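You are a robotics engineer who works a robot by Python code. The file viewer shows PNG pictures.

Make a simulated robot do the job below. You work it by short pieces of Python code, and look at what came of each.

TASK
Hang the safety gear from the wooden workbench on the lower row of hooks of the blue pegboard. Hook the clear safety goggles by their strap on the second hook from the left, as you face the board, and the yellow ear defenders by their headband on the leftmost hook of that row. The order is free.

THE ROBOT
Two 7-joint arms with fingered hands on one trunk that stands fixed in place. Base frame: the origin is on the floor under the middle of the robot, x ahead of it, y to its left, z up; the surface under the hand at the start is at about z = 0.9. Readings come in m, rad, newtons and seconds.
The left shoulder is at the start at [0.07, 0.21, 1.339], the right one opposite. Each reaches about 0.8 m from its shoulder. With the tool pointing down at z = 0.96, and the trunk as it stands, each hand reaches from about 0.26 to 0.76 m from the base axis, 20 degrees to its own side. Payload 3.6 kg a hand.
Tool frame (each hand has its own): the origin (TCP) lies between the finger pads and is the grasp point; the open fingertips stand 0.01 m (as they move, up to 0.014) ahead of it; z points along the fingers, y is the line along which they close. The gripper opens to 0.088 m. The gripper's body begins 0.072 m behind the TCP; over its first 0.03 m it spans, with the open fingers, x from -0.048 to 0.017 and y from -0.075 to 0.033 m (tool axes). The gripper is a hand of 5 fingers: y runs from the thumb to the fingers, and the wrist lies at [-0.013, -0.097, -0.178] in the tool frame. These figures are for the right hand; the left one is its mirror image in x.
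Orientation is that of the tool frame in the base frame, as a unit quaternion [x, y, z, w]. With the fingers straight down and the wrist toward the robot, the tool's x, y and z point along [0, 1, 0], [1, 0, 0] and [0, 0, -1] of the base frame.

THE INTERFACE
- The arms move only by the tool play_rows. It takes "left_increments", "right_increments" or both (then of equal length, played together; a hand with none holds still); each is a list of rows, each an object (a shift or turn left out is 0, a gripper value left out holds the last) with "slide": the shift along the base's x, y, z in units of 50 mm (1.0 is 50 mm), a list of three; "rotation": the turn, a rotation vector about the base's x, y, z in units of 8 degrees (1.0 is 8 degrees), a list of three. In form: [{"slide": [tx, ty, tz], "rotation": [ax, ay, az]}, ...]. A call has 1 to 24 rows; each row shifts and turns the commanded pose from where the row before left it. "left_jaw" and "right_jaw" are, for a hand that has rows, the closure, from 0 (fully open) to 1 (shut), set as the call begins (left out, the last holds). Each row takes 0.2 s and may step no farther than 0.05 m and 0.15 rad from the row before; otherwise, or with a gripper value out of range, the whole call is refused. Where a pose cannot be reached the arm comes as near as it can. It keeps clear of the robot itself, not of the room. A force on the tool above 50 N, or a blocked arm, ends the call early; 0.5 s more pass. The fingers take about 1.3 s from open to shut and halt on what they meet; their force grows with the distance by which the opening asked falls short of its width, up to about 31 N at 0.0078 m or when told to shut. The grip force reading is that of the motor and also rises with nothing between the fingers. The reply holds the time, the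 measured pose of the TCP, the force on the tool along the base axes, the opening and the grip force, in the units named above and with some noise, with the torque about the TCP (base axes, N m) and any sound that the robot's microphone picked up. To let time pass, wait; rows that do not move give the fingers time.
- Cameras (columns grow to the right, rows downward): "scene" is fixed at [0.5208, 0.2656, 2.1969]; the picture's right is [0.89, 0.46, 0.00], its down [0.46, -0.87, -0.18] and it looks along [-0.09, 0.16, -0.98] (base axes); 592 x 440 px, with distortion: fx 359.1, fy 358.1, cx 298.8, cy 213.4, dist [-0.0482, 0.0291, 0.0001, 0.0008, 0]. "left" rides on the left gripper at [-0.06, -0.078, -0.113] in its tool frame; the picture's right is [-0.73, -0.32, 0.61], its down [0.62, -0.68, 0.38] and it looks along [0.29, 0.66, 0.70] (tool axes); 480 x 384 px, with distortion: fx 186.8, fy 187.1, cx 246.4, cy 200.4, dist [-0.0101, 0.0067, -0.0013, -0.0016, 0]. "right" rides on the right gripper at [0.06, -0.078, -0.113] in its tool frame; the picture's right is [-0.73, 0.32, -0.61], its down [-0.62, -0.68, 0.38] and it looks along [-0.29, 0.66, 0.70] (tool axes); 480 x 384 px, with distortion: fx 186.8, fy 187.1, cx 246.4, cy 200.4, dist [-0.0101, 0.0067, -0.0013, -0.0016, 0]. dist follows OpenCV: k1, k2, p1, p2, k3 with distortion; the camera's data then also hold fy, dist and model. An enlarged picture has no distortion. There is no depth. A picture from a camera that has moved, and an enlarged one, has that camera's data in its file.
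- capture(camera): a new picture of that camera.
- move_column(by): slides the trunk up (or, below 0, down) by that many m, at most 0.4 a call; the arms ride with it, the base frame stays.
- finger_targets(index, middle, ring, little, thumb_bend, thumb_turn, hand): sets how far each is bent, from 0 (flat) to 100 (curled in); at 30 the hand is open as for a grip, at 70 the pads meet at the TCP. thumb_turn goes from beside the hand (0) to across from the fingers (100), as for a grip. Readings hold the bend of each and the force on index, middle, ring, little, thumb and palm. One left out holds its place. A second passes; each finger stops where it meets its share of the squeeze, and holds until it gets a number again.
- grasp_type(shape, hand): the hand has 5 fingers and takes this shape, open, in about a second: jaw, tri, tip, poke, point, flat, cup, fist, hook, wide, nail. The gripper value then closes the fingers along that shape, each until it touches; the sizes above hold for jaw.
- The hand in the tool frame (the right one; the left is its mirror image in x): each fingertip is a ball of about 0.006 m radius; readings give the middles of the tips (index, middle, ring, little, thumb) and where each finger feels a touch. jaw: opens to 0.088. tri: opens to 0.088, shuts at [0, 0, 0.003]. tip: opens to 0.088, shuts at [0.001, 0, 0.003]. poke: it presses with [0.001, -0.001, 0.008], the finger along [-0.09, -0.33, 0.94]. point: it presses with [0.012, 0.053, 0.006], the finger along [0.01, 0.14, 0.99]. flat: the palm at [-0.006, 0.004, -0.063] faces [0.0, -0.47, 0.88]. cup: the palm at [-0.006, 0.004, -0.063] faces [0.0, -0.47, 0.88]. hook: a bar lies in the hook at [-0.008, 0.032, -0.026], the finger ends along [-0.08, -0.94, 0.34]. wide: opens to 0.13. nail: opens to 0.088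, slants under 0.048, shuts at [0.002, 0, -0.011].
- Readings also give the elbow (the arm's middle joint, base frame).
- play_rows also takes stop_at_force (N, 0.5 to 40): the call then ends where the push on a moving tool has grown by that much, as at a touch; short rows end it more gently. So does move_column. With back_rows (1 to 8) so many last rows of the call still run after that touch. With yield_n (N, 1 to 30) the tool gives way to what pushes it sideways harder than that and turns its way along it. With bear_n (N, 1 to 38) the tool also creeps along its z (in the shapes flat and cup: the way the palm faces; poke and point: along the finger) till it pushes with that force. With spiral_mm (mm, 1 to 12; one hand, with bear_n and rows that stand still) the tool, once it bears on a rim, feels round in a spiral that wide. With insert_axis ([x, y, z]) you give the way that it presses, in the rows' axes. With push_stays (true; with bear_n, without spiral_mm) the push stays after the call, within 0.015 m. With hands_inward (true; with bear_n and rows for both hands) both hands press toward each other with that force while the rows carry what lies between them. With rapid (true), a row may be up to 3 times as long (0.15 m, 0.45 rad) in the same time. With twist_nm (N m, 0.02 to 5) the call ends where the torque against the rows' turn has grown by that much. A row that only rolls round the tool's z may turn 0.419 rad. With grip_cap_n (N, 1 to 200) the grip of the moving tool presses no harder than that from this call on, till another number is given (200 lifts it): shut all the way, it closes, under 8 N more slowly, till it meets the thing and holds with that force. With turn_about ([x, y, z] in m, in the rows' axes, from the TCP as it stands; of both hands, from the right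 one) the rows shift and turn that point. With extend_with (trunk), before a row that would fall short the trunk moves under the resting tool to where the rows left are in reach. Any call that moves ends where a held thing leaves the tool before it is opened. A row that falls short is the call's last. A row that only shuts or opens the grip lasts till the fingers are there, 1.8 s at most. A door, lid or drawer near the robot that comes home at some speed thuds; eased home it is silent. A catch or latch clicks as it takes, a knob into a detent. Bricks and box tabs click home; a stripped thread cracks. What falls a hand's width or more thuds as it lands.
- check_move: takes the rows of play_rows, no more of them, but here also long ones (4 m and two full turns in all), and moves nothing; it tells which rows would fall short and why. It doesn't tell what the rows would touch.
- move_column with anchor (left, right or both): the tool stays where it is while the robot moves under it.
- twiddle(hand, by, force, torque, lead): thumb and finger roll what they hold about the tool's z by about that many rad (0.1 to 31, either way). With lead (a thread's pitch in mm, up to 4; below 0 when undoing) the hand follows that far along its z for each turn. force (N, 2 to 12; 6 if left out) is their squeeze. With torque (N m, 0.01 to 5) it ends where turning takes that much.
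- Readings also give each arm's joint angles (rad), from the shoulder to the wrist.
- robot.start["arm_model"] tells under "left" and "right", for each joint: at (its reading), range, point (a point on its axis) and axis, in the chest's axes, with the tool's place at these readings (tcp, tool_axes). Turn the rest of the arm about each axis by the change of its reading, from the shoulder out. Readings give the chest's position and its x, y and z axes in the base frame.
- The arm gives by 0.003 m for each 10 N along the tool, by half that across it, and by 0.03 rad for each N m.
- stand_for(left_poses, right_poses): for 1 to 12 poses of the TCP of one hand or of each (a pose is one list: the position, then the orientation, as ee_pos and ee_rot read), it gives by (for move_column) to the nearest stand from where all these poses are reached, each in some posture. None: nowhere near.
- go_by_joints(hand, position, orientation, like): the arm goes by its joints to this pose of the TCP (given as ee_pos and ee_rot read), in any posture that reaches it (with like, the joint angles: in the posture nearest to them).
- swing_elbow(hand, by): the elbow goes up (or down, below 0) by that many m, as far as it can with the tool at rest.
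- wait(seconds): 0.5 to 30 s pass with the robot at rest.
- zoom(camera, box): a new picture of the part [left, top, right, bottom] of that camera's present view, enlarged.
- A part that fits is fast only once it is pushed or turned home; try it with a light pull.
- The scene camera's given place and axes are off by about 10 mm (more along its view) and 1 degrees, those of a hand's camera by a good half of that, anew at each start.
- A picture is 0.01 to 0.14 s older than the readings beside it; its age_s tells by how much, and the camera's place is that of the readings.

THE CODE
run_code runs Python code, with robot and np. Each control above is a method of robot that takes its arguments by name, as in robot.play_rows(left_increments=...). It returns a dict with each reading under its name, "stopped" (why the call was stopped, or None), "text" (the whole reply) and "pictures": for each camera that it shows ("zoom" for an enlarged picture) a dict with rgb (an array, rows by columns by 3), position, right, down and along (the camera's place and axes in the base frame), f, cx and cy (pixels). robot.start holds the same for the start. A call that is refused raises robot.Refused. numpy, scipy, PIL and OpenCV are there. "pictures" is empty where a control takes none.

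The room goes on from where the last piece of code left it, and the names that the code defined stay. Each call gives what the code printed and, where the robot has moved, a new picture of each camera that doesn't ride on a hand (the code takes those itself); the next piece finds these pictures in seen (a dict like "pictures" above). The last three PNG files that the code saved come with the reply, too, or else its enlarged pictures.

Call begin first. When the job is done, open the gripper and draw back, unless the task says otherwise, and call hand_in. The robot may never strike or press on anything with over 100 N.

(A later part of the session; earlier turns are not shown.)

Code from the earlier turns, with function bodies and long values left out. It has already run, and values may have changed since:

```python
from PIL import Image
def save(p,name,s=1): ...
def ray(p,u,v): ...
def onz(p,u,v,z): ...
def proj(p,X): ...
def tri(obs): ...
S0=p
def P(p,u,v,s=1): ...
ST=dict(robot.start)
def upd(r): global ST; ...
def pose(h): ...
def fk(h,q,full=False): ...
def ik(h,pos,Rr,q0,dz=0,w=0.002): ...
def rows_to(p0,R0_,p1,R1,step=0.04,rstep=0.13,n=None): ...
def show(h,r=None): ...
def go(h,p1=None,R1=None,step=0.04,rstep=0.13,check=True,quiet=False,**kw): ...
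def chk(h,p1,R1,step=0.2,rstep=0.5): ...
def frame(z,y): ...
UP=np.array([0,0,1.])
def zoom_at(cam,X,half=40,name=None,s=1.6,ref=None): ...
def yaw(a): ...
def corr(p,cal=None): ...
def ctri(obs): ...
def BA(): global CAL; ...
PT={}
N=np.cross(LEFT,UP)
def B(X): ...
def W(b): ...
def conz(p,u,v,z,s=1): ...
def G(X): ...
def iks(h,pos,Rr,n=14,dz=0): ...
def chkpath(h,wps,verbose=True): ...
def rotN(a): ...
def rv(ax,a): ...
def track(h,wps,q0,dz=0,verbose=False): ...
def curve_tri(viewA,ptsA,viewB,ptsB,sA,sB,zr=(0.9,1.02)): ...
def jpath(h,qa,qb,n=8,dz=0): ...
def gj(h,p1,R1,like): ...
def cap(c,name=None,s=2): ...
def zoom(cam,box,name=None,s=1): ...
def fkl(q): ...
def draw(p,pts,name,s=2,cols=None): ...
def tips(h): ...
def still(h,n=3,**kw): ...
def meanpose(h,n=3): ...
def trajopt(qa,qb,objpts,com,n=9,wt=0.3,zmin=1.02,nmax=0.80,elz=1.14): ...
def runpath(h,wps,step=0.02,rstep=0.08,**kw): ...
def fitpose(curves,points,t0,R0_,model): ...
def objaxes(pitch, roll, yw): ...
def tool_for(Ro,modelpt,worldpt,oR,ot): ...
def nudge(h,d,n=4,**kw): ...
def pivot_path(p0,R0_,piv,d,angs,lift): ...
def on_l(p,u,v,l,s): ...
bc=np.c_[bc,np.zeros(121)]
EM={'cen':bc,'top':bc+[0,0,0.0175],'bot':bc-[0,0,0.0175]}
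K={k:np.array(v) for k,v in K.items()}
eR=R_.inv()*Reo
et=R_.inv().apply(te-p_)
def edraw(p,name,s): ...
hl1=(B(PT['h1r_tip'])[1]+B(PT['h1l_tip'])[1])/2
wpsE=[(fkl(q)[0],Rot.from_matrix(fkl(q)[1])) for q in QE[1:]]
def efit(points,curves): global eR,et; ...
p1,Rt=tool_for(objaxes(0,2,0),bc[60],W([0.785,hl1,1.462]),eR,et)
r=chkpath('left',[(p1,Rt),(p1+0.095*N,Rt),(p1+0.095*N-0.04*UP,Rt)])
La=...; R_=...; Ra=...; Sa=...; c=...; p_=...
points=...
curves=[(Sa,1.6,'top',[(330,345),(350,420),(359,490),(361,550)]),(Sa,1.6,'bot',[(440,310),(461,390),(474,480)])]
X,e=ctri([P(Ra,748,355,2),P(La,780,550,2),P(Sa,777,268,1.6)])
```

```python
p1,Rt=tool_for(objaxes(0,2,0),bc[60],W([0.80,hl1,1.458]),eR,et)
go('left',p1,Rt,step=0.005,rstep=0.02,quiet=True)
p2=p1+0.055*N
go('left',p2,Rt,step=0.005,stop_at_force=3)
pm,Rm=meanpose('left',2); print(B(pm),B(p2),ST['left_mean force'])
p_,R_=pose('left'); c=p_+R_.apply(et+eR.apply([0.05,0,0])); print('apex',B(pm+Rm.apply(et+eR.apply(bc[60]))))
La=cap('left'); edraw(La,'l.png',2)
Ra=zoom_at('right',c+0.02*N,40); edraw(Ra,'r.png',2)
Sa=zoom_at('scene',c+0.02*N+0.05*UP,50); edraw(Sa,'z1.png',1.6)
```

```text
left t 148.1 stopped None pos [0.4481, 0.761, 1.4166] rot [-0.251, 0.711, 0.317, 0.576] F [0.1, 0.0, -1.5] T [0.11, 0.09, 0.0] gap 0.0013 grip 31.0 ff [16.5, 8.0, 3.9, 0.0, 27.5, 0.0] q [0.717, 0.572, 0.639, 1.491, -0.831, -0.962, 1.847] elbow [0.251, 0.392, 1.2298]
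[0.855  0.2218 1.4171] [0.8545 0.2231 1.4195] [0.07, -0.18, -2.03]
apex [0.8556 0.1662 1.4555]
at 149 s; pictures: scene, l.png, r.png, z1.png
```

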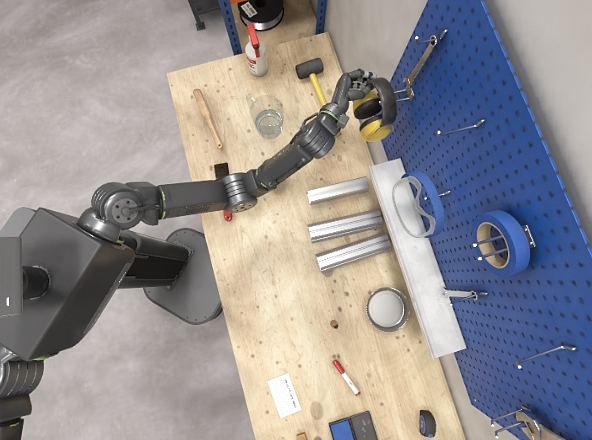

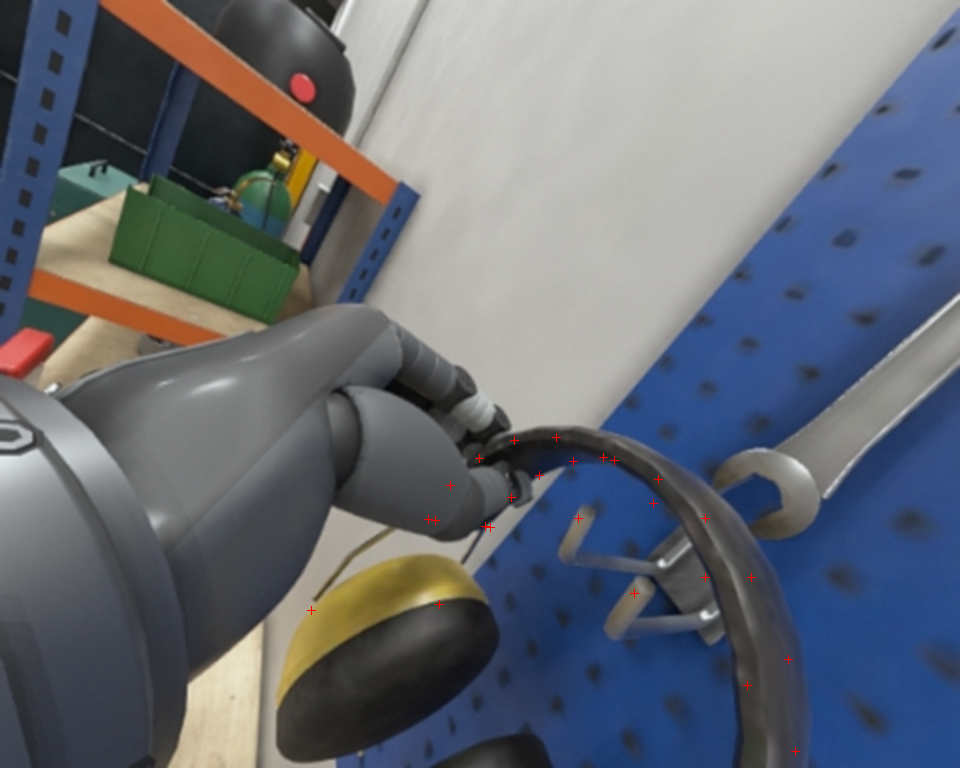

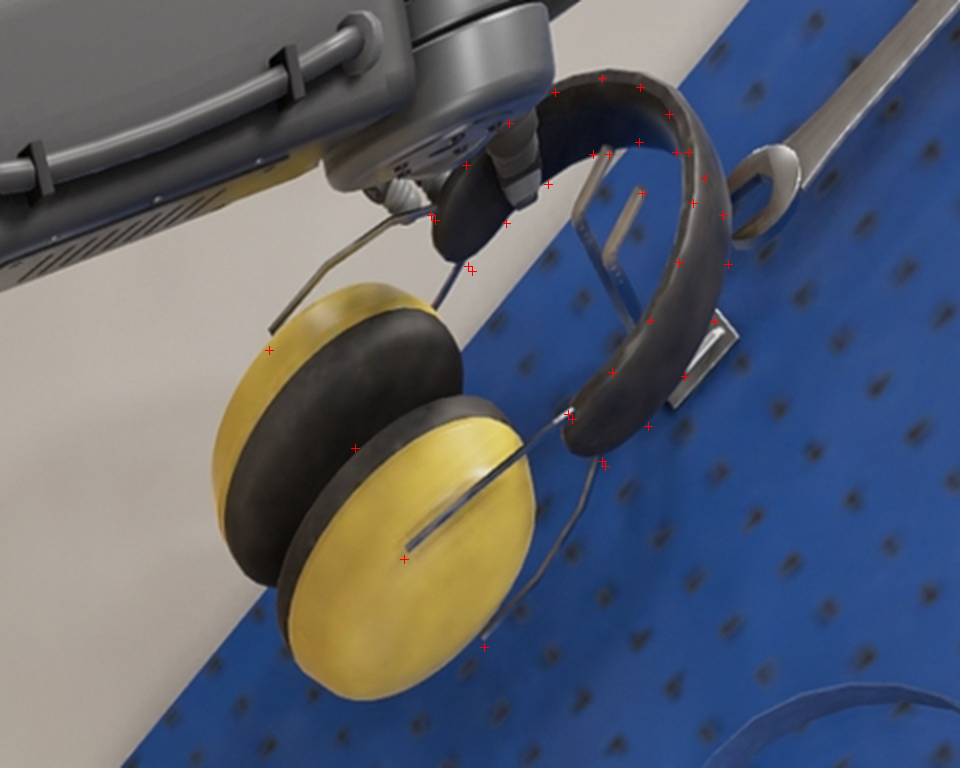

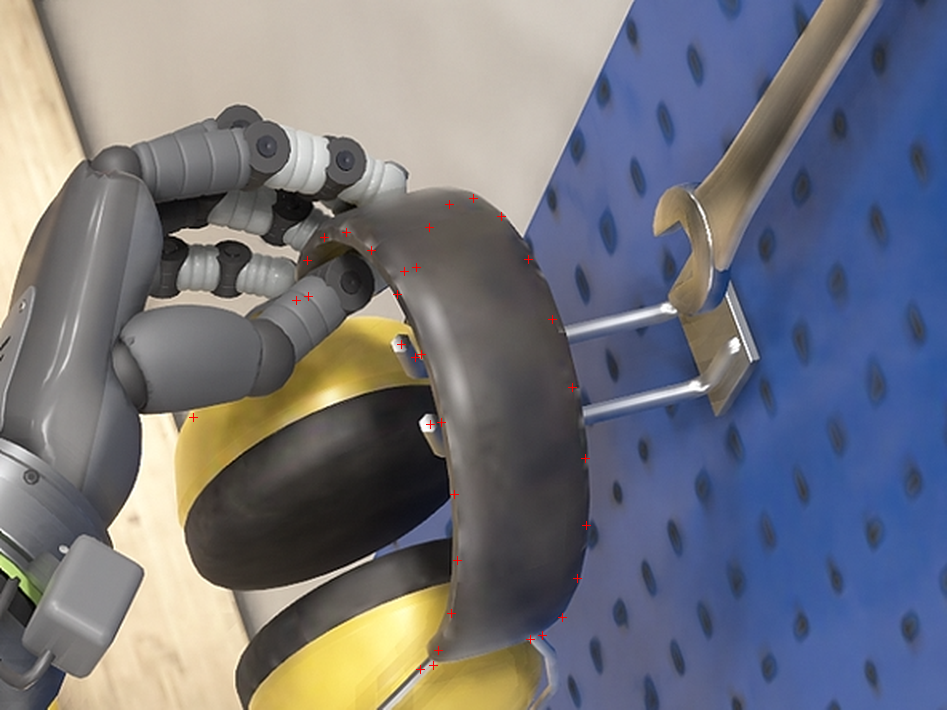

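```python
r=nudge('left',W([0.018,0.001,-0.004]),5,stop_at_force=2.5); print(r['stopped'])
upd(robot.wait(seconds=0.6)); print(B(ST['left_ee_pos']),ST['left_mean force'])
if not r['stopped']:
    r=nudge('left',[0,0,-0.018],5,stop_at_force=3); print(r['stopped'])
    for i in range(7):
        upd(robot.wait(seconds=0.8)); f=ST['left_mean force']; print(B(ST['left_ee_pos']),f,ST['left_torque'],ST['left_finger forces'])
        if f[2]>-0.7 or r['stopped']: break
        r=nudge('left',[0,0,-0.002],2)
p_,R_=pose('left'); c=p_+R_.apply(et+eR.apply([0.05,0,0])); print('apex',B(p_+R_.apply(et+eR.apply(bc[60]))))
La=cap('left','l.png')
Ra=zoom_at('right',c+0.02*N,40,'r.png',2)
Sa=zoom_at('scene',c+0.02*N+0.05*UP,50,'z1.png',1.6)
```

```text
None
[0.873  0.2249 1.4141] [0.32, 0.16, -2.07]
None
[0.8732 0.2241 1.3979] [-0.23, -0.25, -1.76] [0.04, 0.1, 0.01] [16.9, 7.9, 2.7, 0.1, 26.5, 0.0]
[0.8721 0.2253 1.3941] [-0.34, 0.02, -2.39] [0.09, 0.08, 0.0] [16.0, 8.2, 3.1, 0.1, 27.1, 0.1]
[0.873  0.2246 1.3934] [0.19, 0.06, -2.0] [0.06, 0.08, 0.01] [16.1, 8.1, 2.9, 0.1, 27.1, 0.1]
[0.8727 0.2238 1.3914] [0.41, -0.28, -1.8] [0.06, 0.08, -0.01] [15.8, 9.2, 2.5, 0.1, 27.8, 0.1]
[0.8708 0.2242 1.3892] [0.45, -0.62, -0.15] [0.03, 0.02, -0.02] [16.1, 9.0, 2.1, 0.0, 28.4, 0.1]
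apex [0.8714 0.1687 1.4278]
at 159 s; pictures: scene, l.png, r.png, z1.png
```

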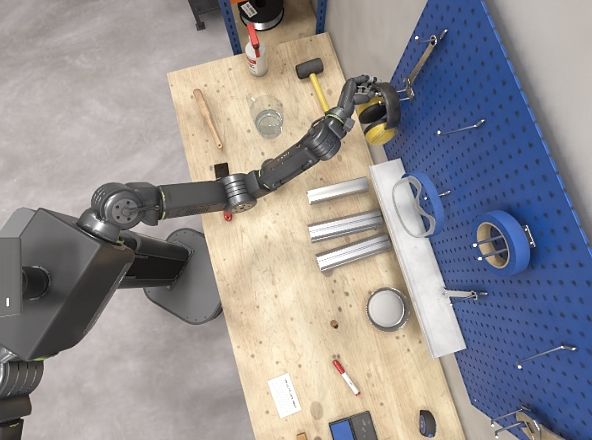

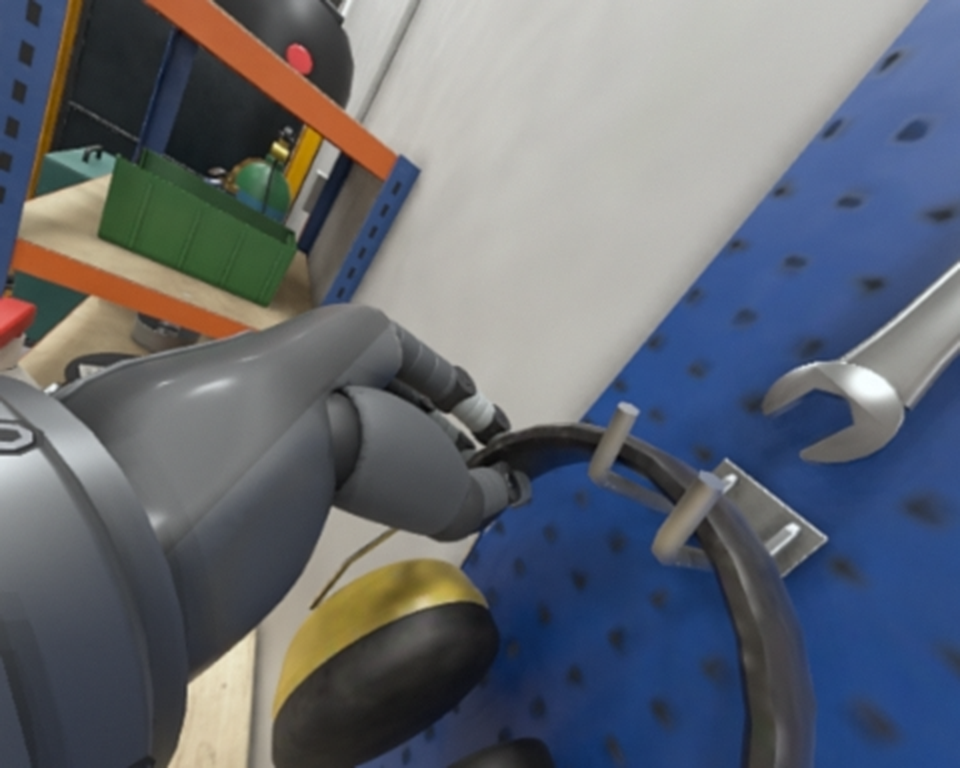

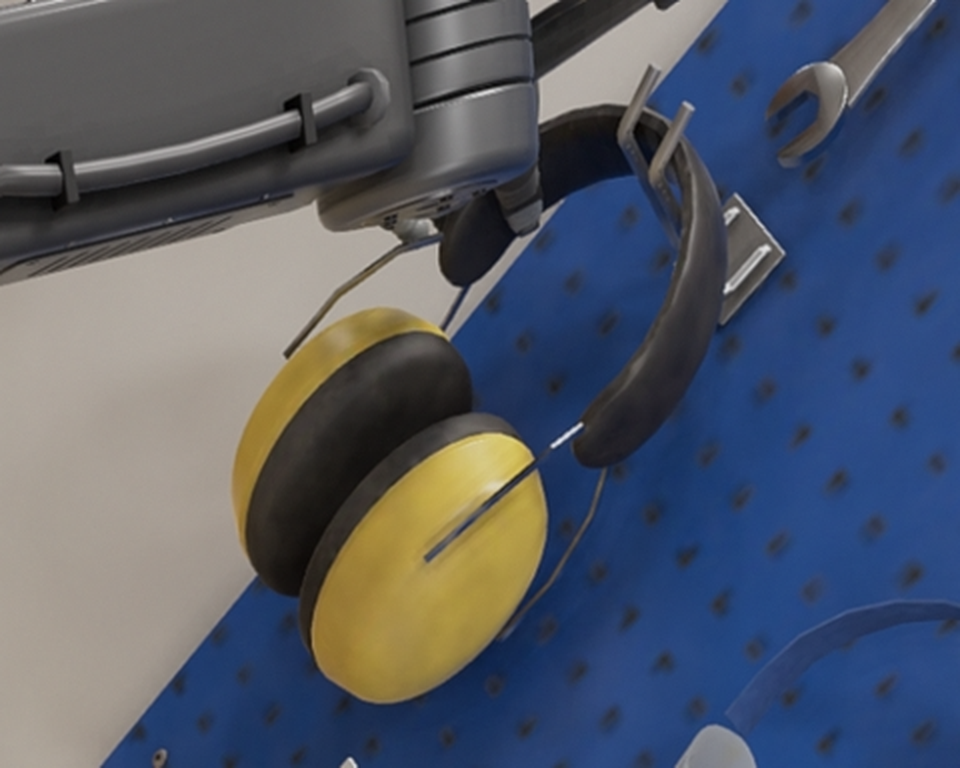

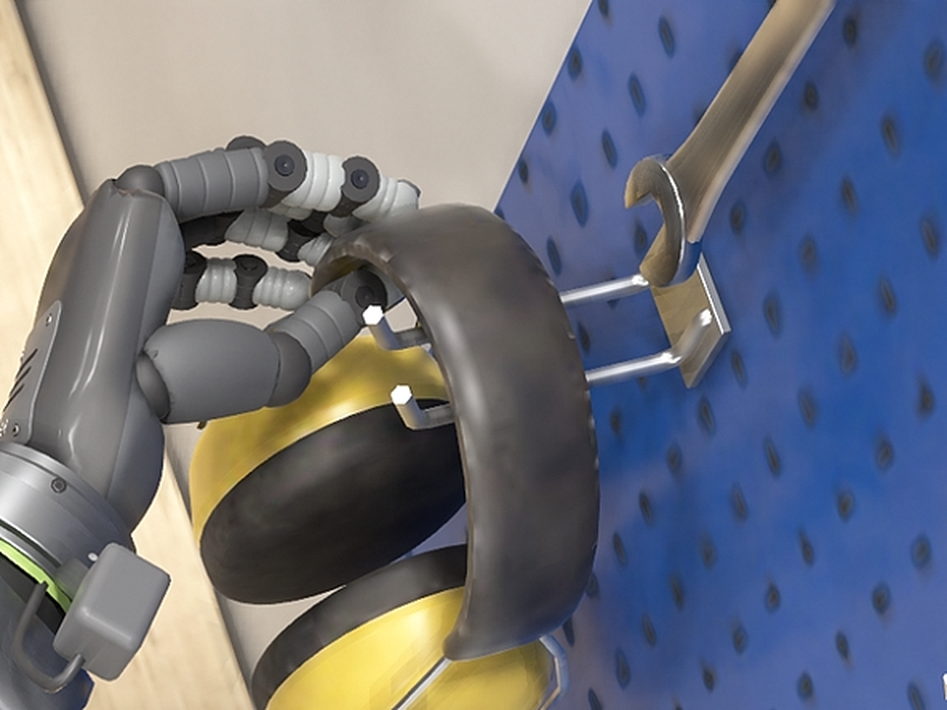

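```python
still('left',2,left_jaw=0.86); show('left')
still('left',2,left_jaw=0.72); 
still('left',3,left_jaw=0.55); upd(robot.wait(seconds=1.5)); show('left'); print(ST['left_mean force'])
La=cap('left','l.png')
Ra=zoom_at('right',c+0.02*N,40,'r.png',2)
Sa=zoom_at('scene',c+0.02*N+0.05*UP,50,'z1.png',1.6)
```

```text
left t 160.9 stopped None pos [0.4575, 0.7741, 1.3893] rot [-0.251, 0.712, 0.317, 0.574] F [-0.3, 0.3, 0.2] T [0.01, -0.01, -0.01] gap 0.0111 grip 0.1 ff [0.0, 0.0, 0.1, 0.0, 0.1, 0.0] q [0.709, 0.567, 0.649, 1.386, -0.892, -0.883, 1.948] elbow [0.2483, 0.3917, 1.2258]
left t 164.7 stopped None pos [0.4574, 0.7742, 1.3893] rot [-0.251, 0.712, 0.317, 0.574] F [-0.6, 0.0, -0.3] T [-0.02, 0.0, -0.02] gap 0.0363 grip 0.1 ff [0.0, 0.0, 0.1, 0.1, 0.1, 0.0] q [0.709, 0.567, 0.649, 1.386, -0.892, -0.883, 1.948] elbow [0.2483, 0.3917, 1.2258]
[-0.14, 0.12, -0.03]
at 165 s; pictures: scene, l.png, r.png, z1.png
```

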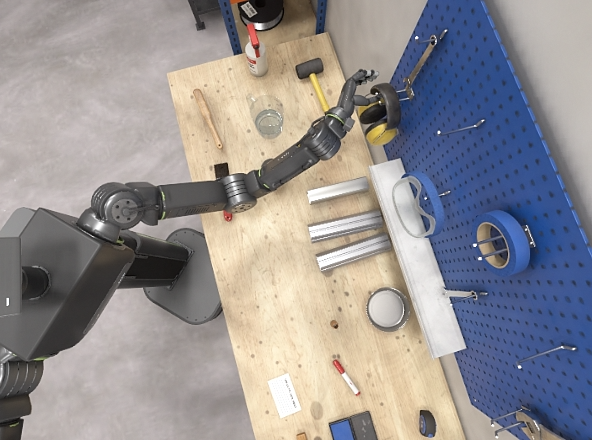

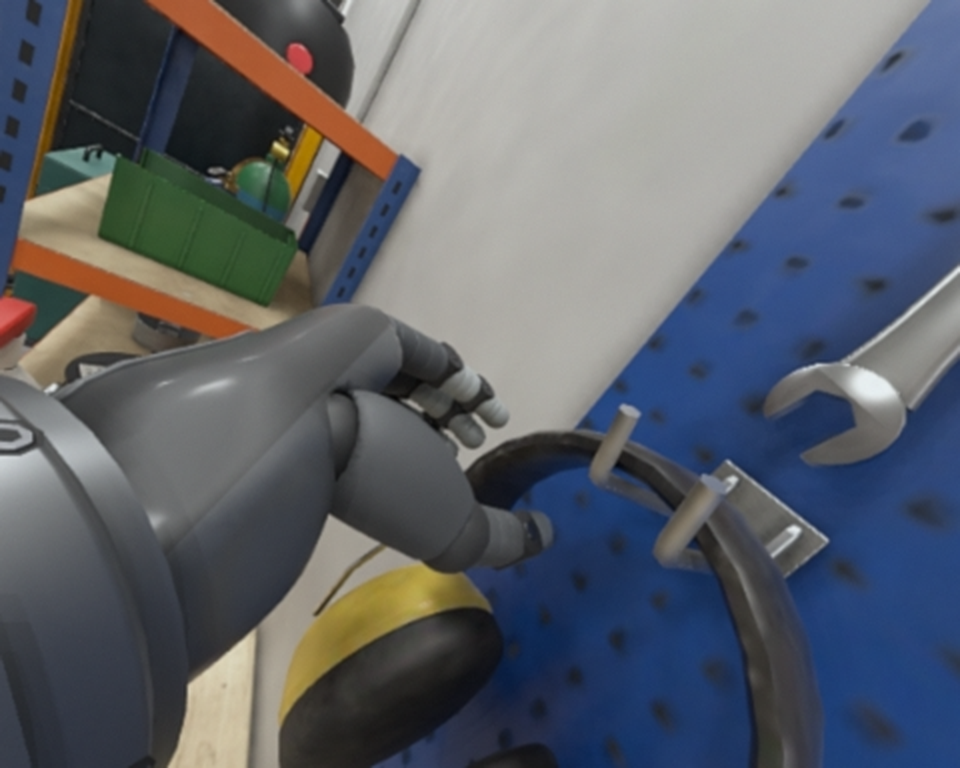

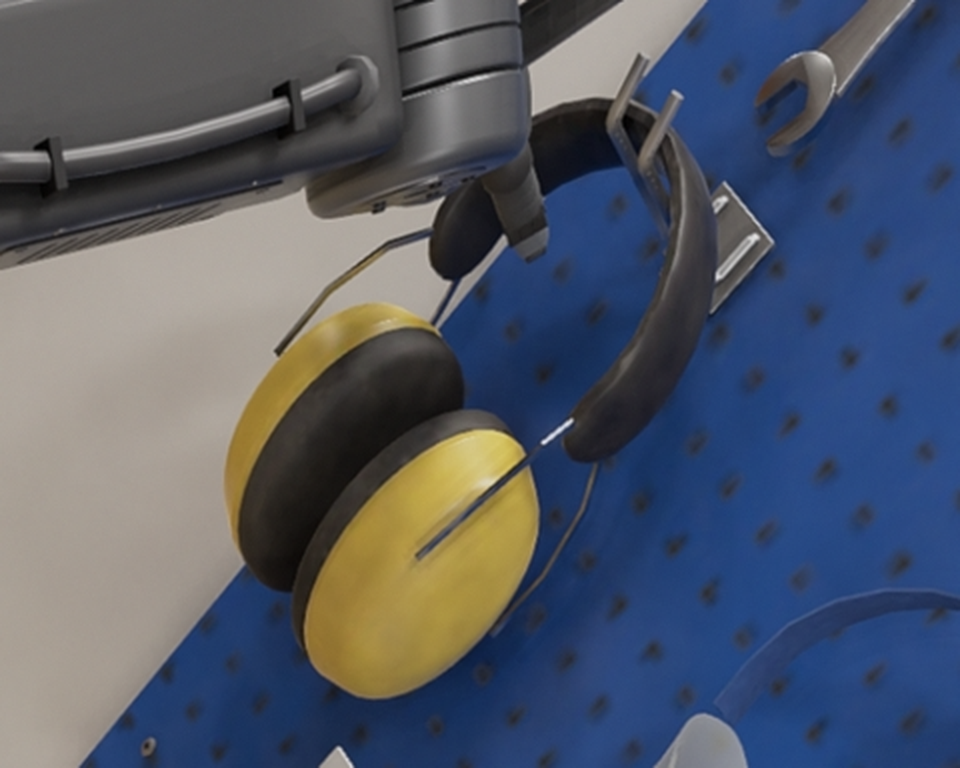

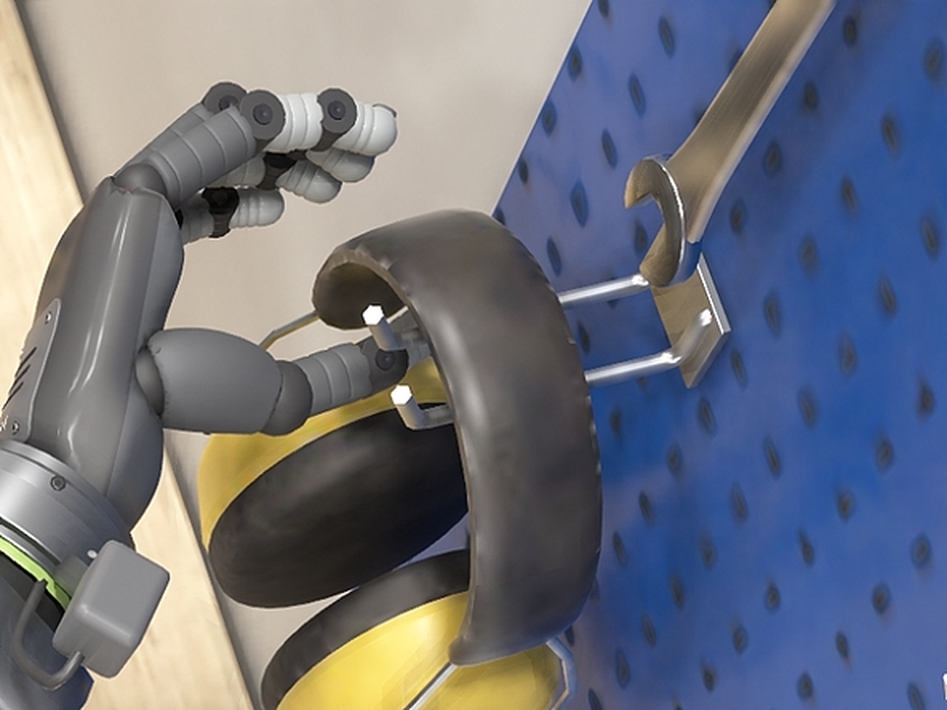

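```python
p_,R_=pose('left')
go('left',p_-0.11*N,R_,step=0.012)
back=[(W([0.70,0.13,1.39]),wpsE[6][1]),(W([0.62,0.06,1.37]),wpsE[5][1])]
r=chkpath('left',back)
if 'every row' in r['text']: runpath('left',back,step=0.025,rstep=0.1,left_jaw=0.0)
upd(robot.wait(seconds=5)); show('left')
La=cap('left','l.png')
Ra=zoom_at('right',W([0.88,0.04,1.36]),70,'r.png',2)
S9=cap('scene')
im=np.hstack([S0['rgb'],S9['rgb'],np.clip(np.abs(S0['rgb'].astype(int)-S9['rgb'])*3,0,255).astype(np.uint8)]); Image.fromarray(im).save('z1.png')
```

```text
left t 167.8 stopped None pos [0.3815, 0.6954, 1.3892] rot [-0.251, 0.711, 0.317, 0.575] F [-0.3, 0.0, -0.1] T [0.0, 0.01, 0.04] gap 0.0363 grip 0.0 ff [0.0, 0.0, 0.1, 0.1, 0.0, 0.0] q [0.45, 0.417, 0.756, 1.936, -0.735, -1.091, 1.721] elbow [0.2073, 0.3527, 1.1639]
[1, 2] every row is in reach
left t 171.0 stopped None pos [0.3944, 0.4827, 1.3682] rot [0.194, 0.731, 0.363, 0.544] F [-0.8, -0.5, 0.9] T [0.01, -0.01, -0.01] gap 0.0807 grip 0.0 ff [0.1, 0.0, 0.1, 0.1, 0.0, 0.1] q [-0.276, 0.365, 0.654, 2.499, -0.442, -0.726, 1.499] elbow [0.0167, 0.3353, 1.1221]
err 0.0034406288841268393 0.007666453923328342
left t 176.1 stopped None pos [0.3944, 0.4828, 1.3682] rot [0.195, 0.731, 0.362, 0.545] F [-0.7, -0.5, -0.2] T [0.04, 0.0, 0.01] gap 0.0807 grip 0.1 ff [0.0, 0.1, 0.0, 0.0, 0.0, 0.1] q [-0.279, 0.367, 0.656, 2.499, -0.438, -0.724, 1.499] elbow [0.0157, 0.3378, 1.1234]
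at 177 s; pictures: scene, l.png, r.png, z1.png
```

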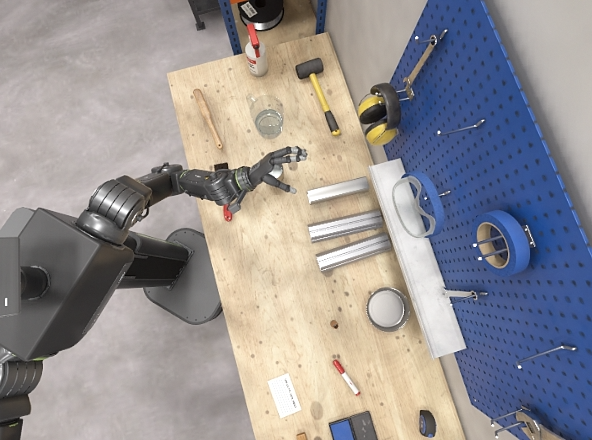

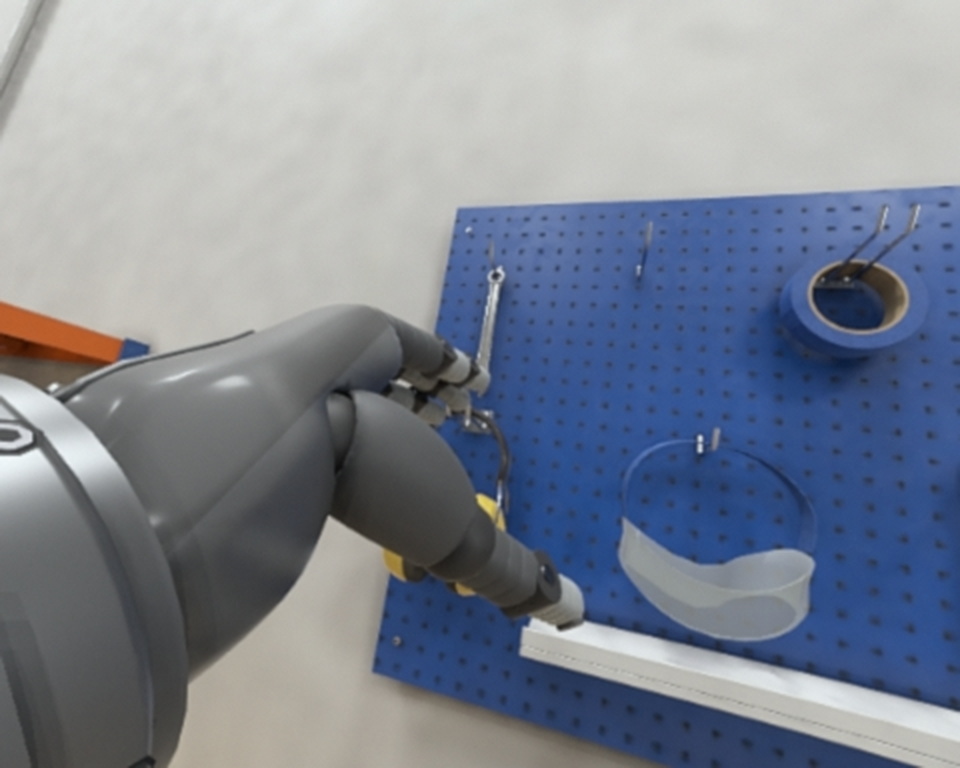

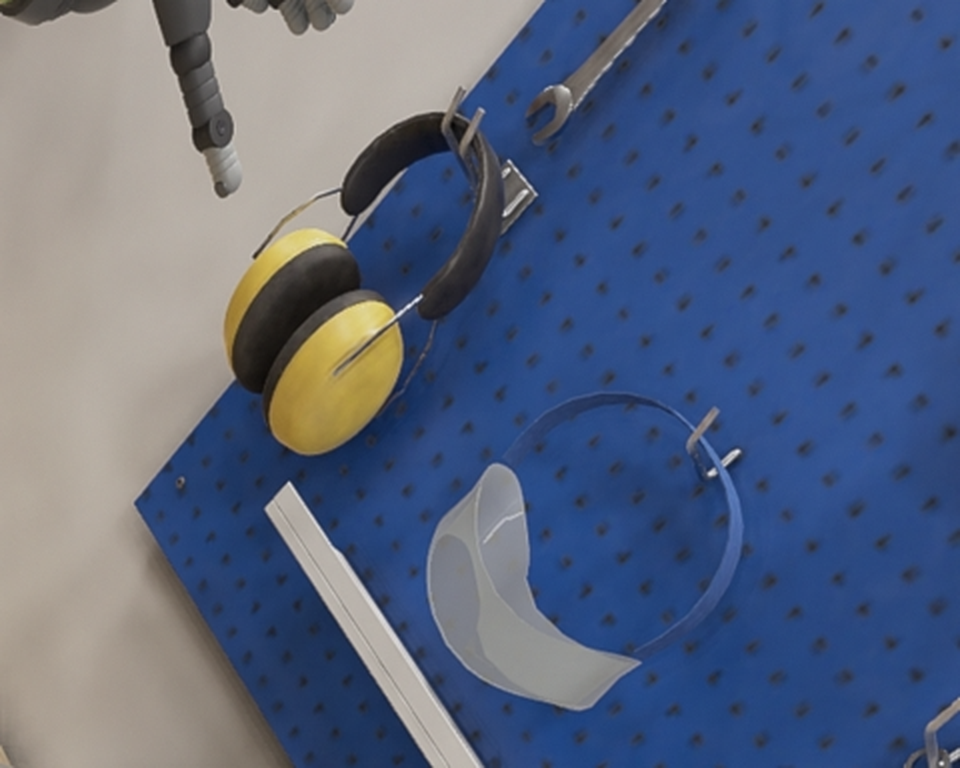

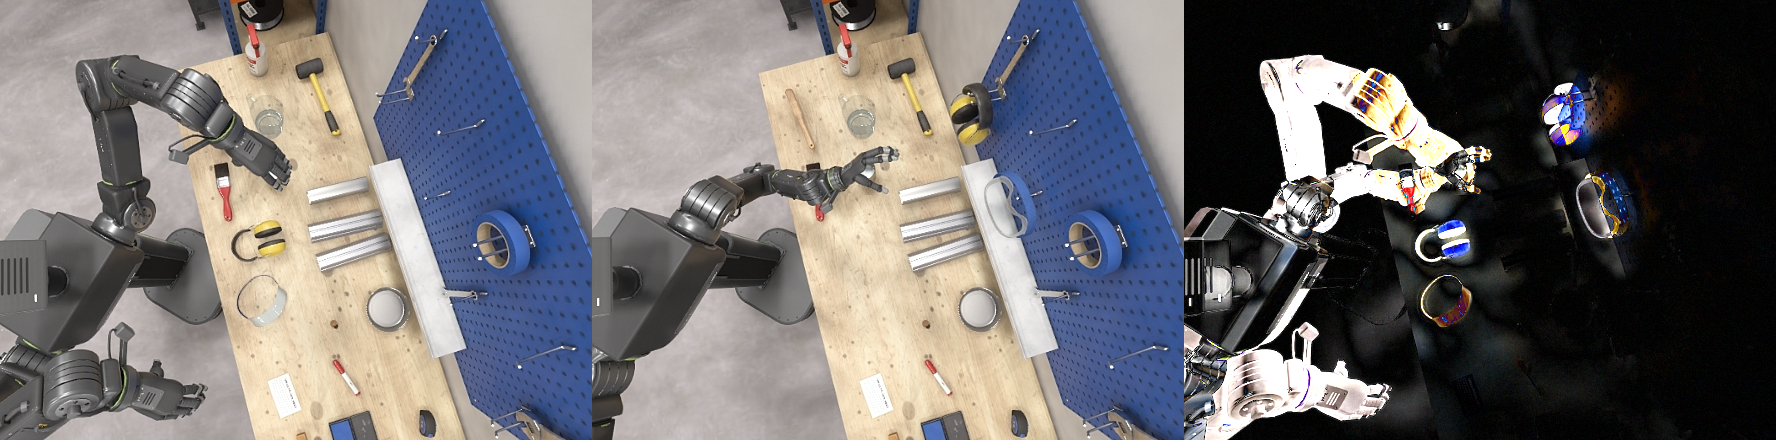

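Request:
hand_in()

```text
Handed in.
```

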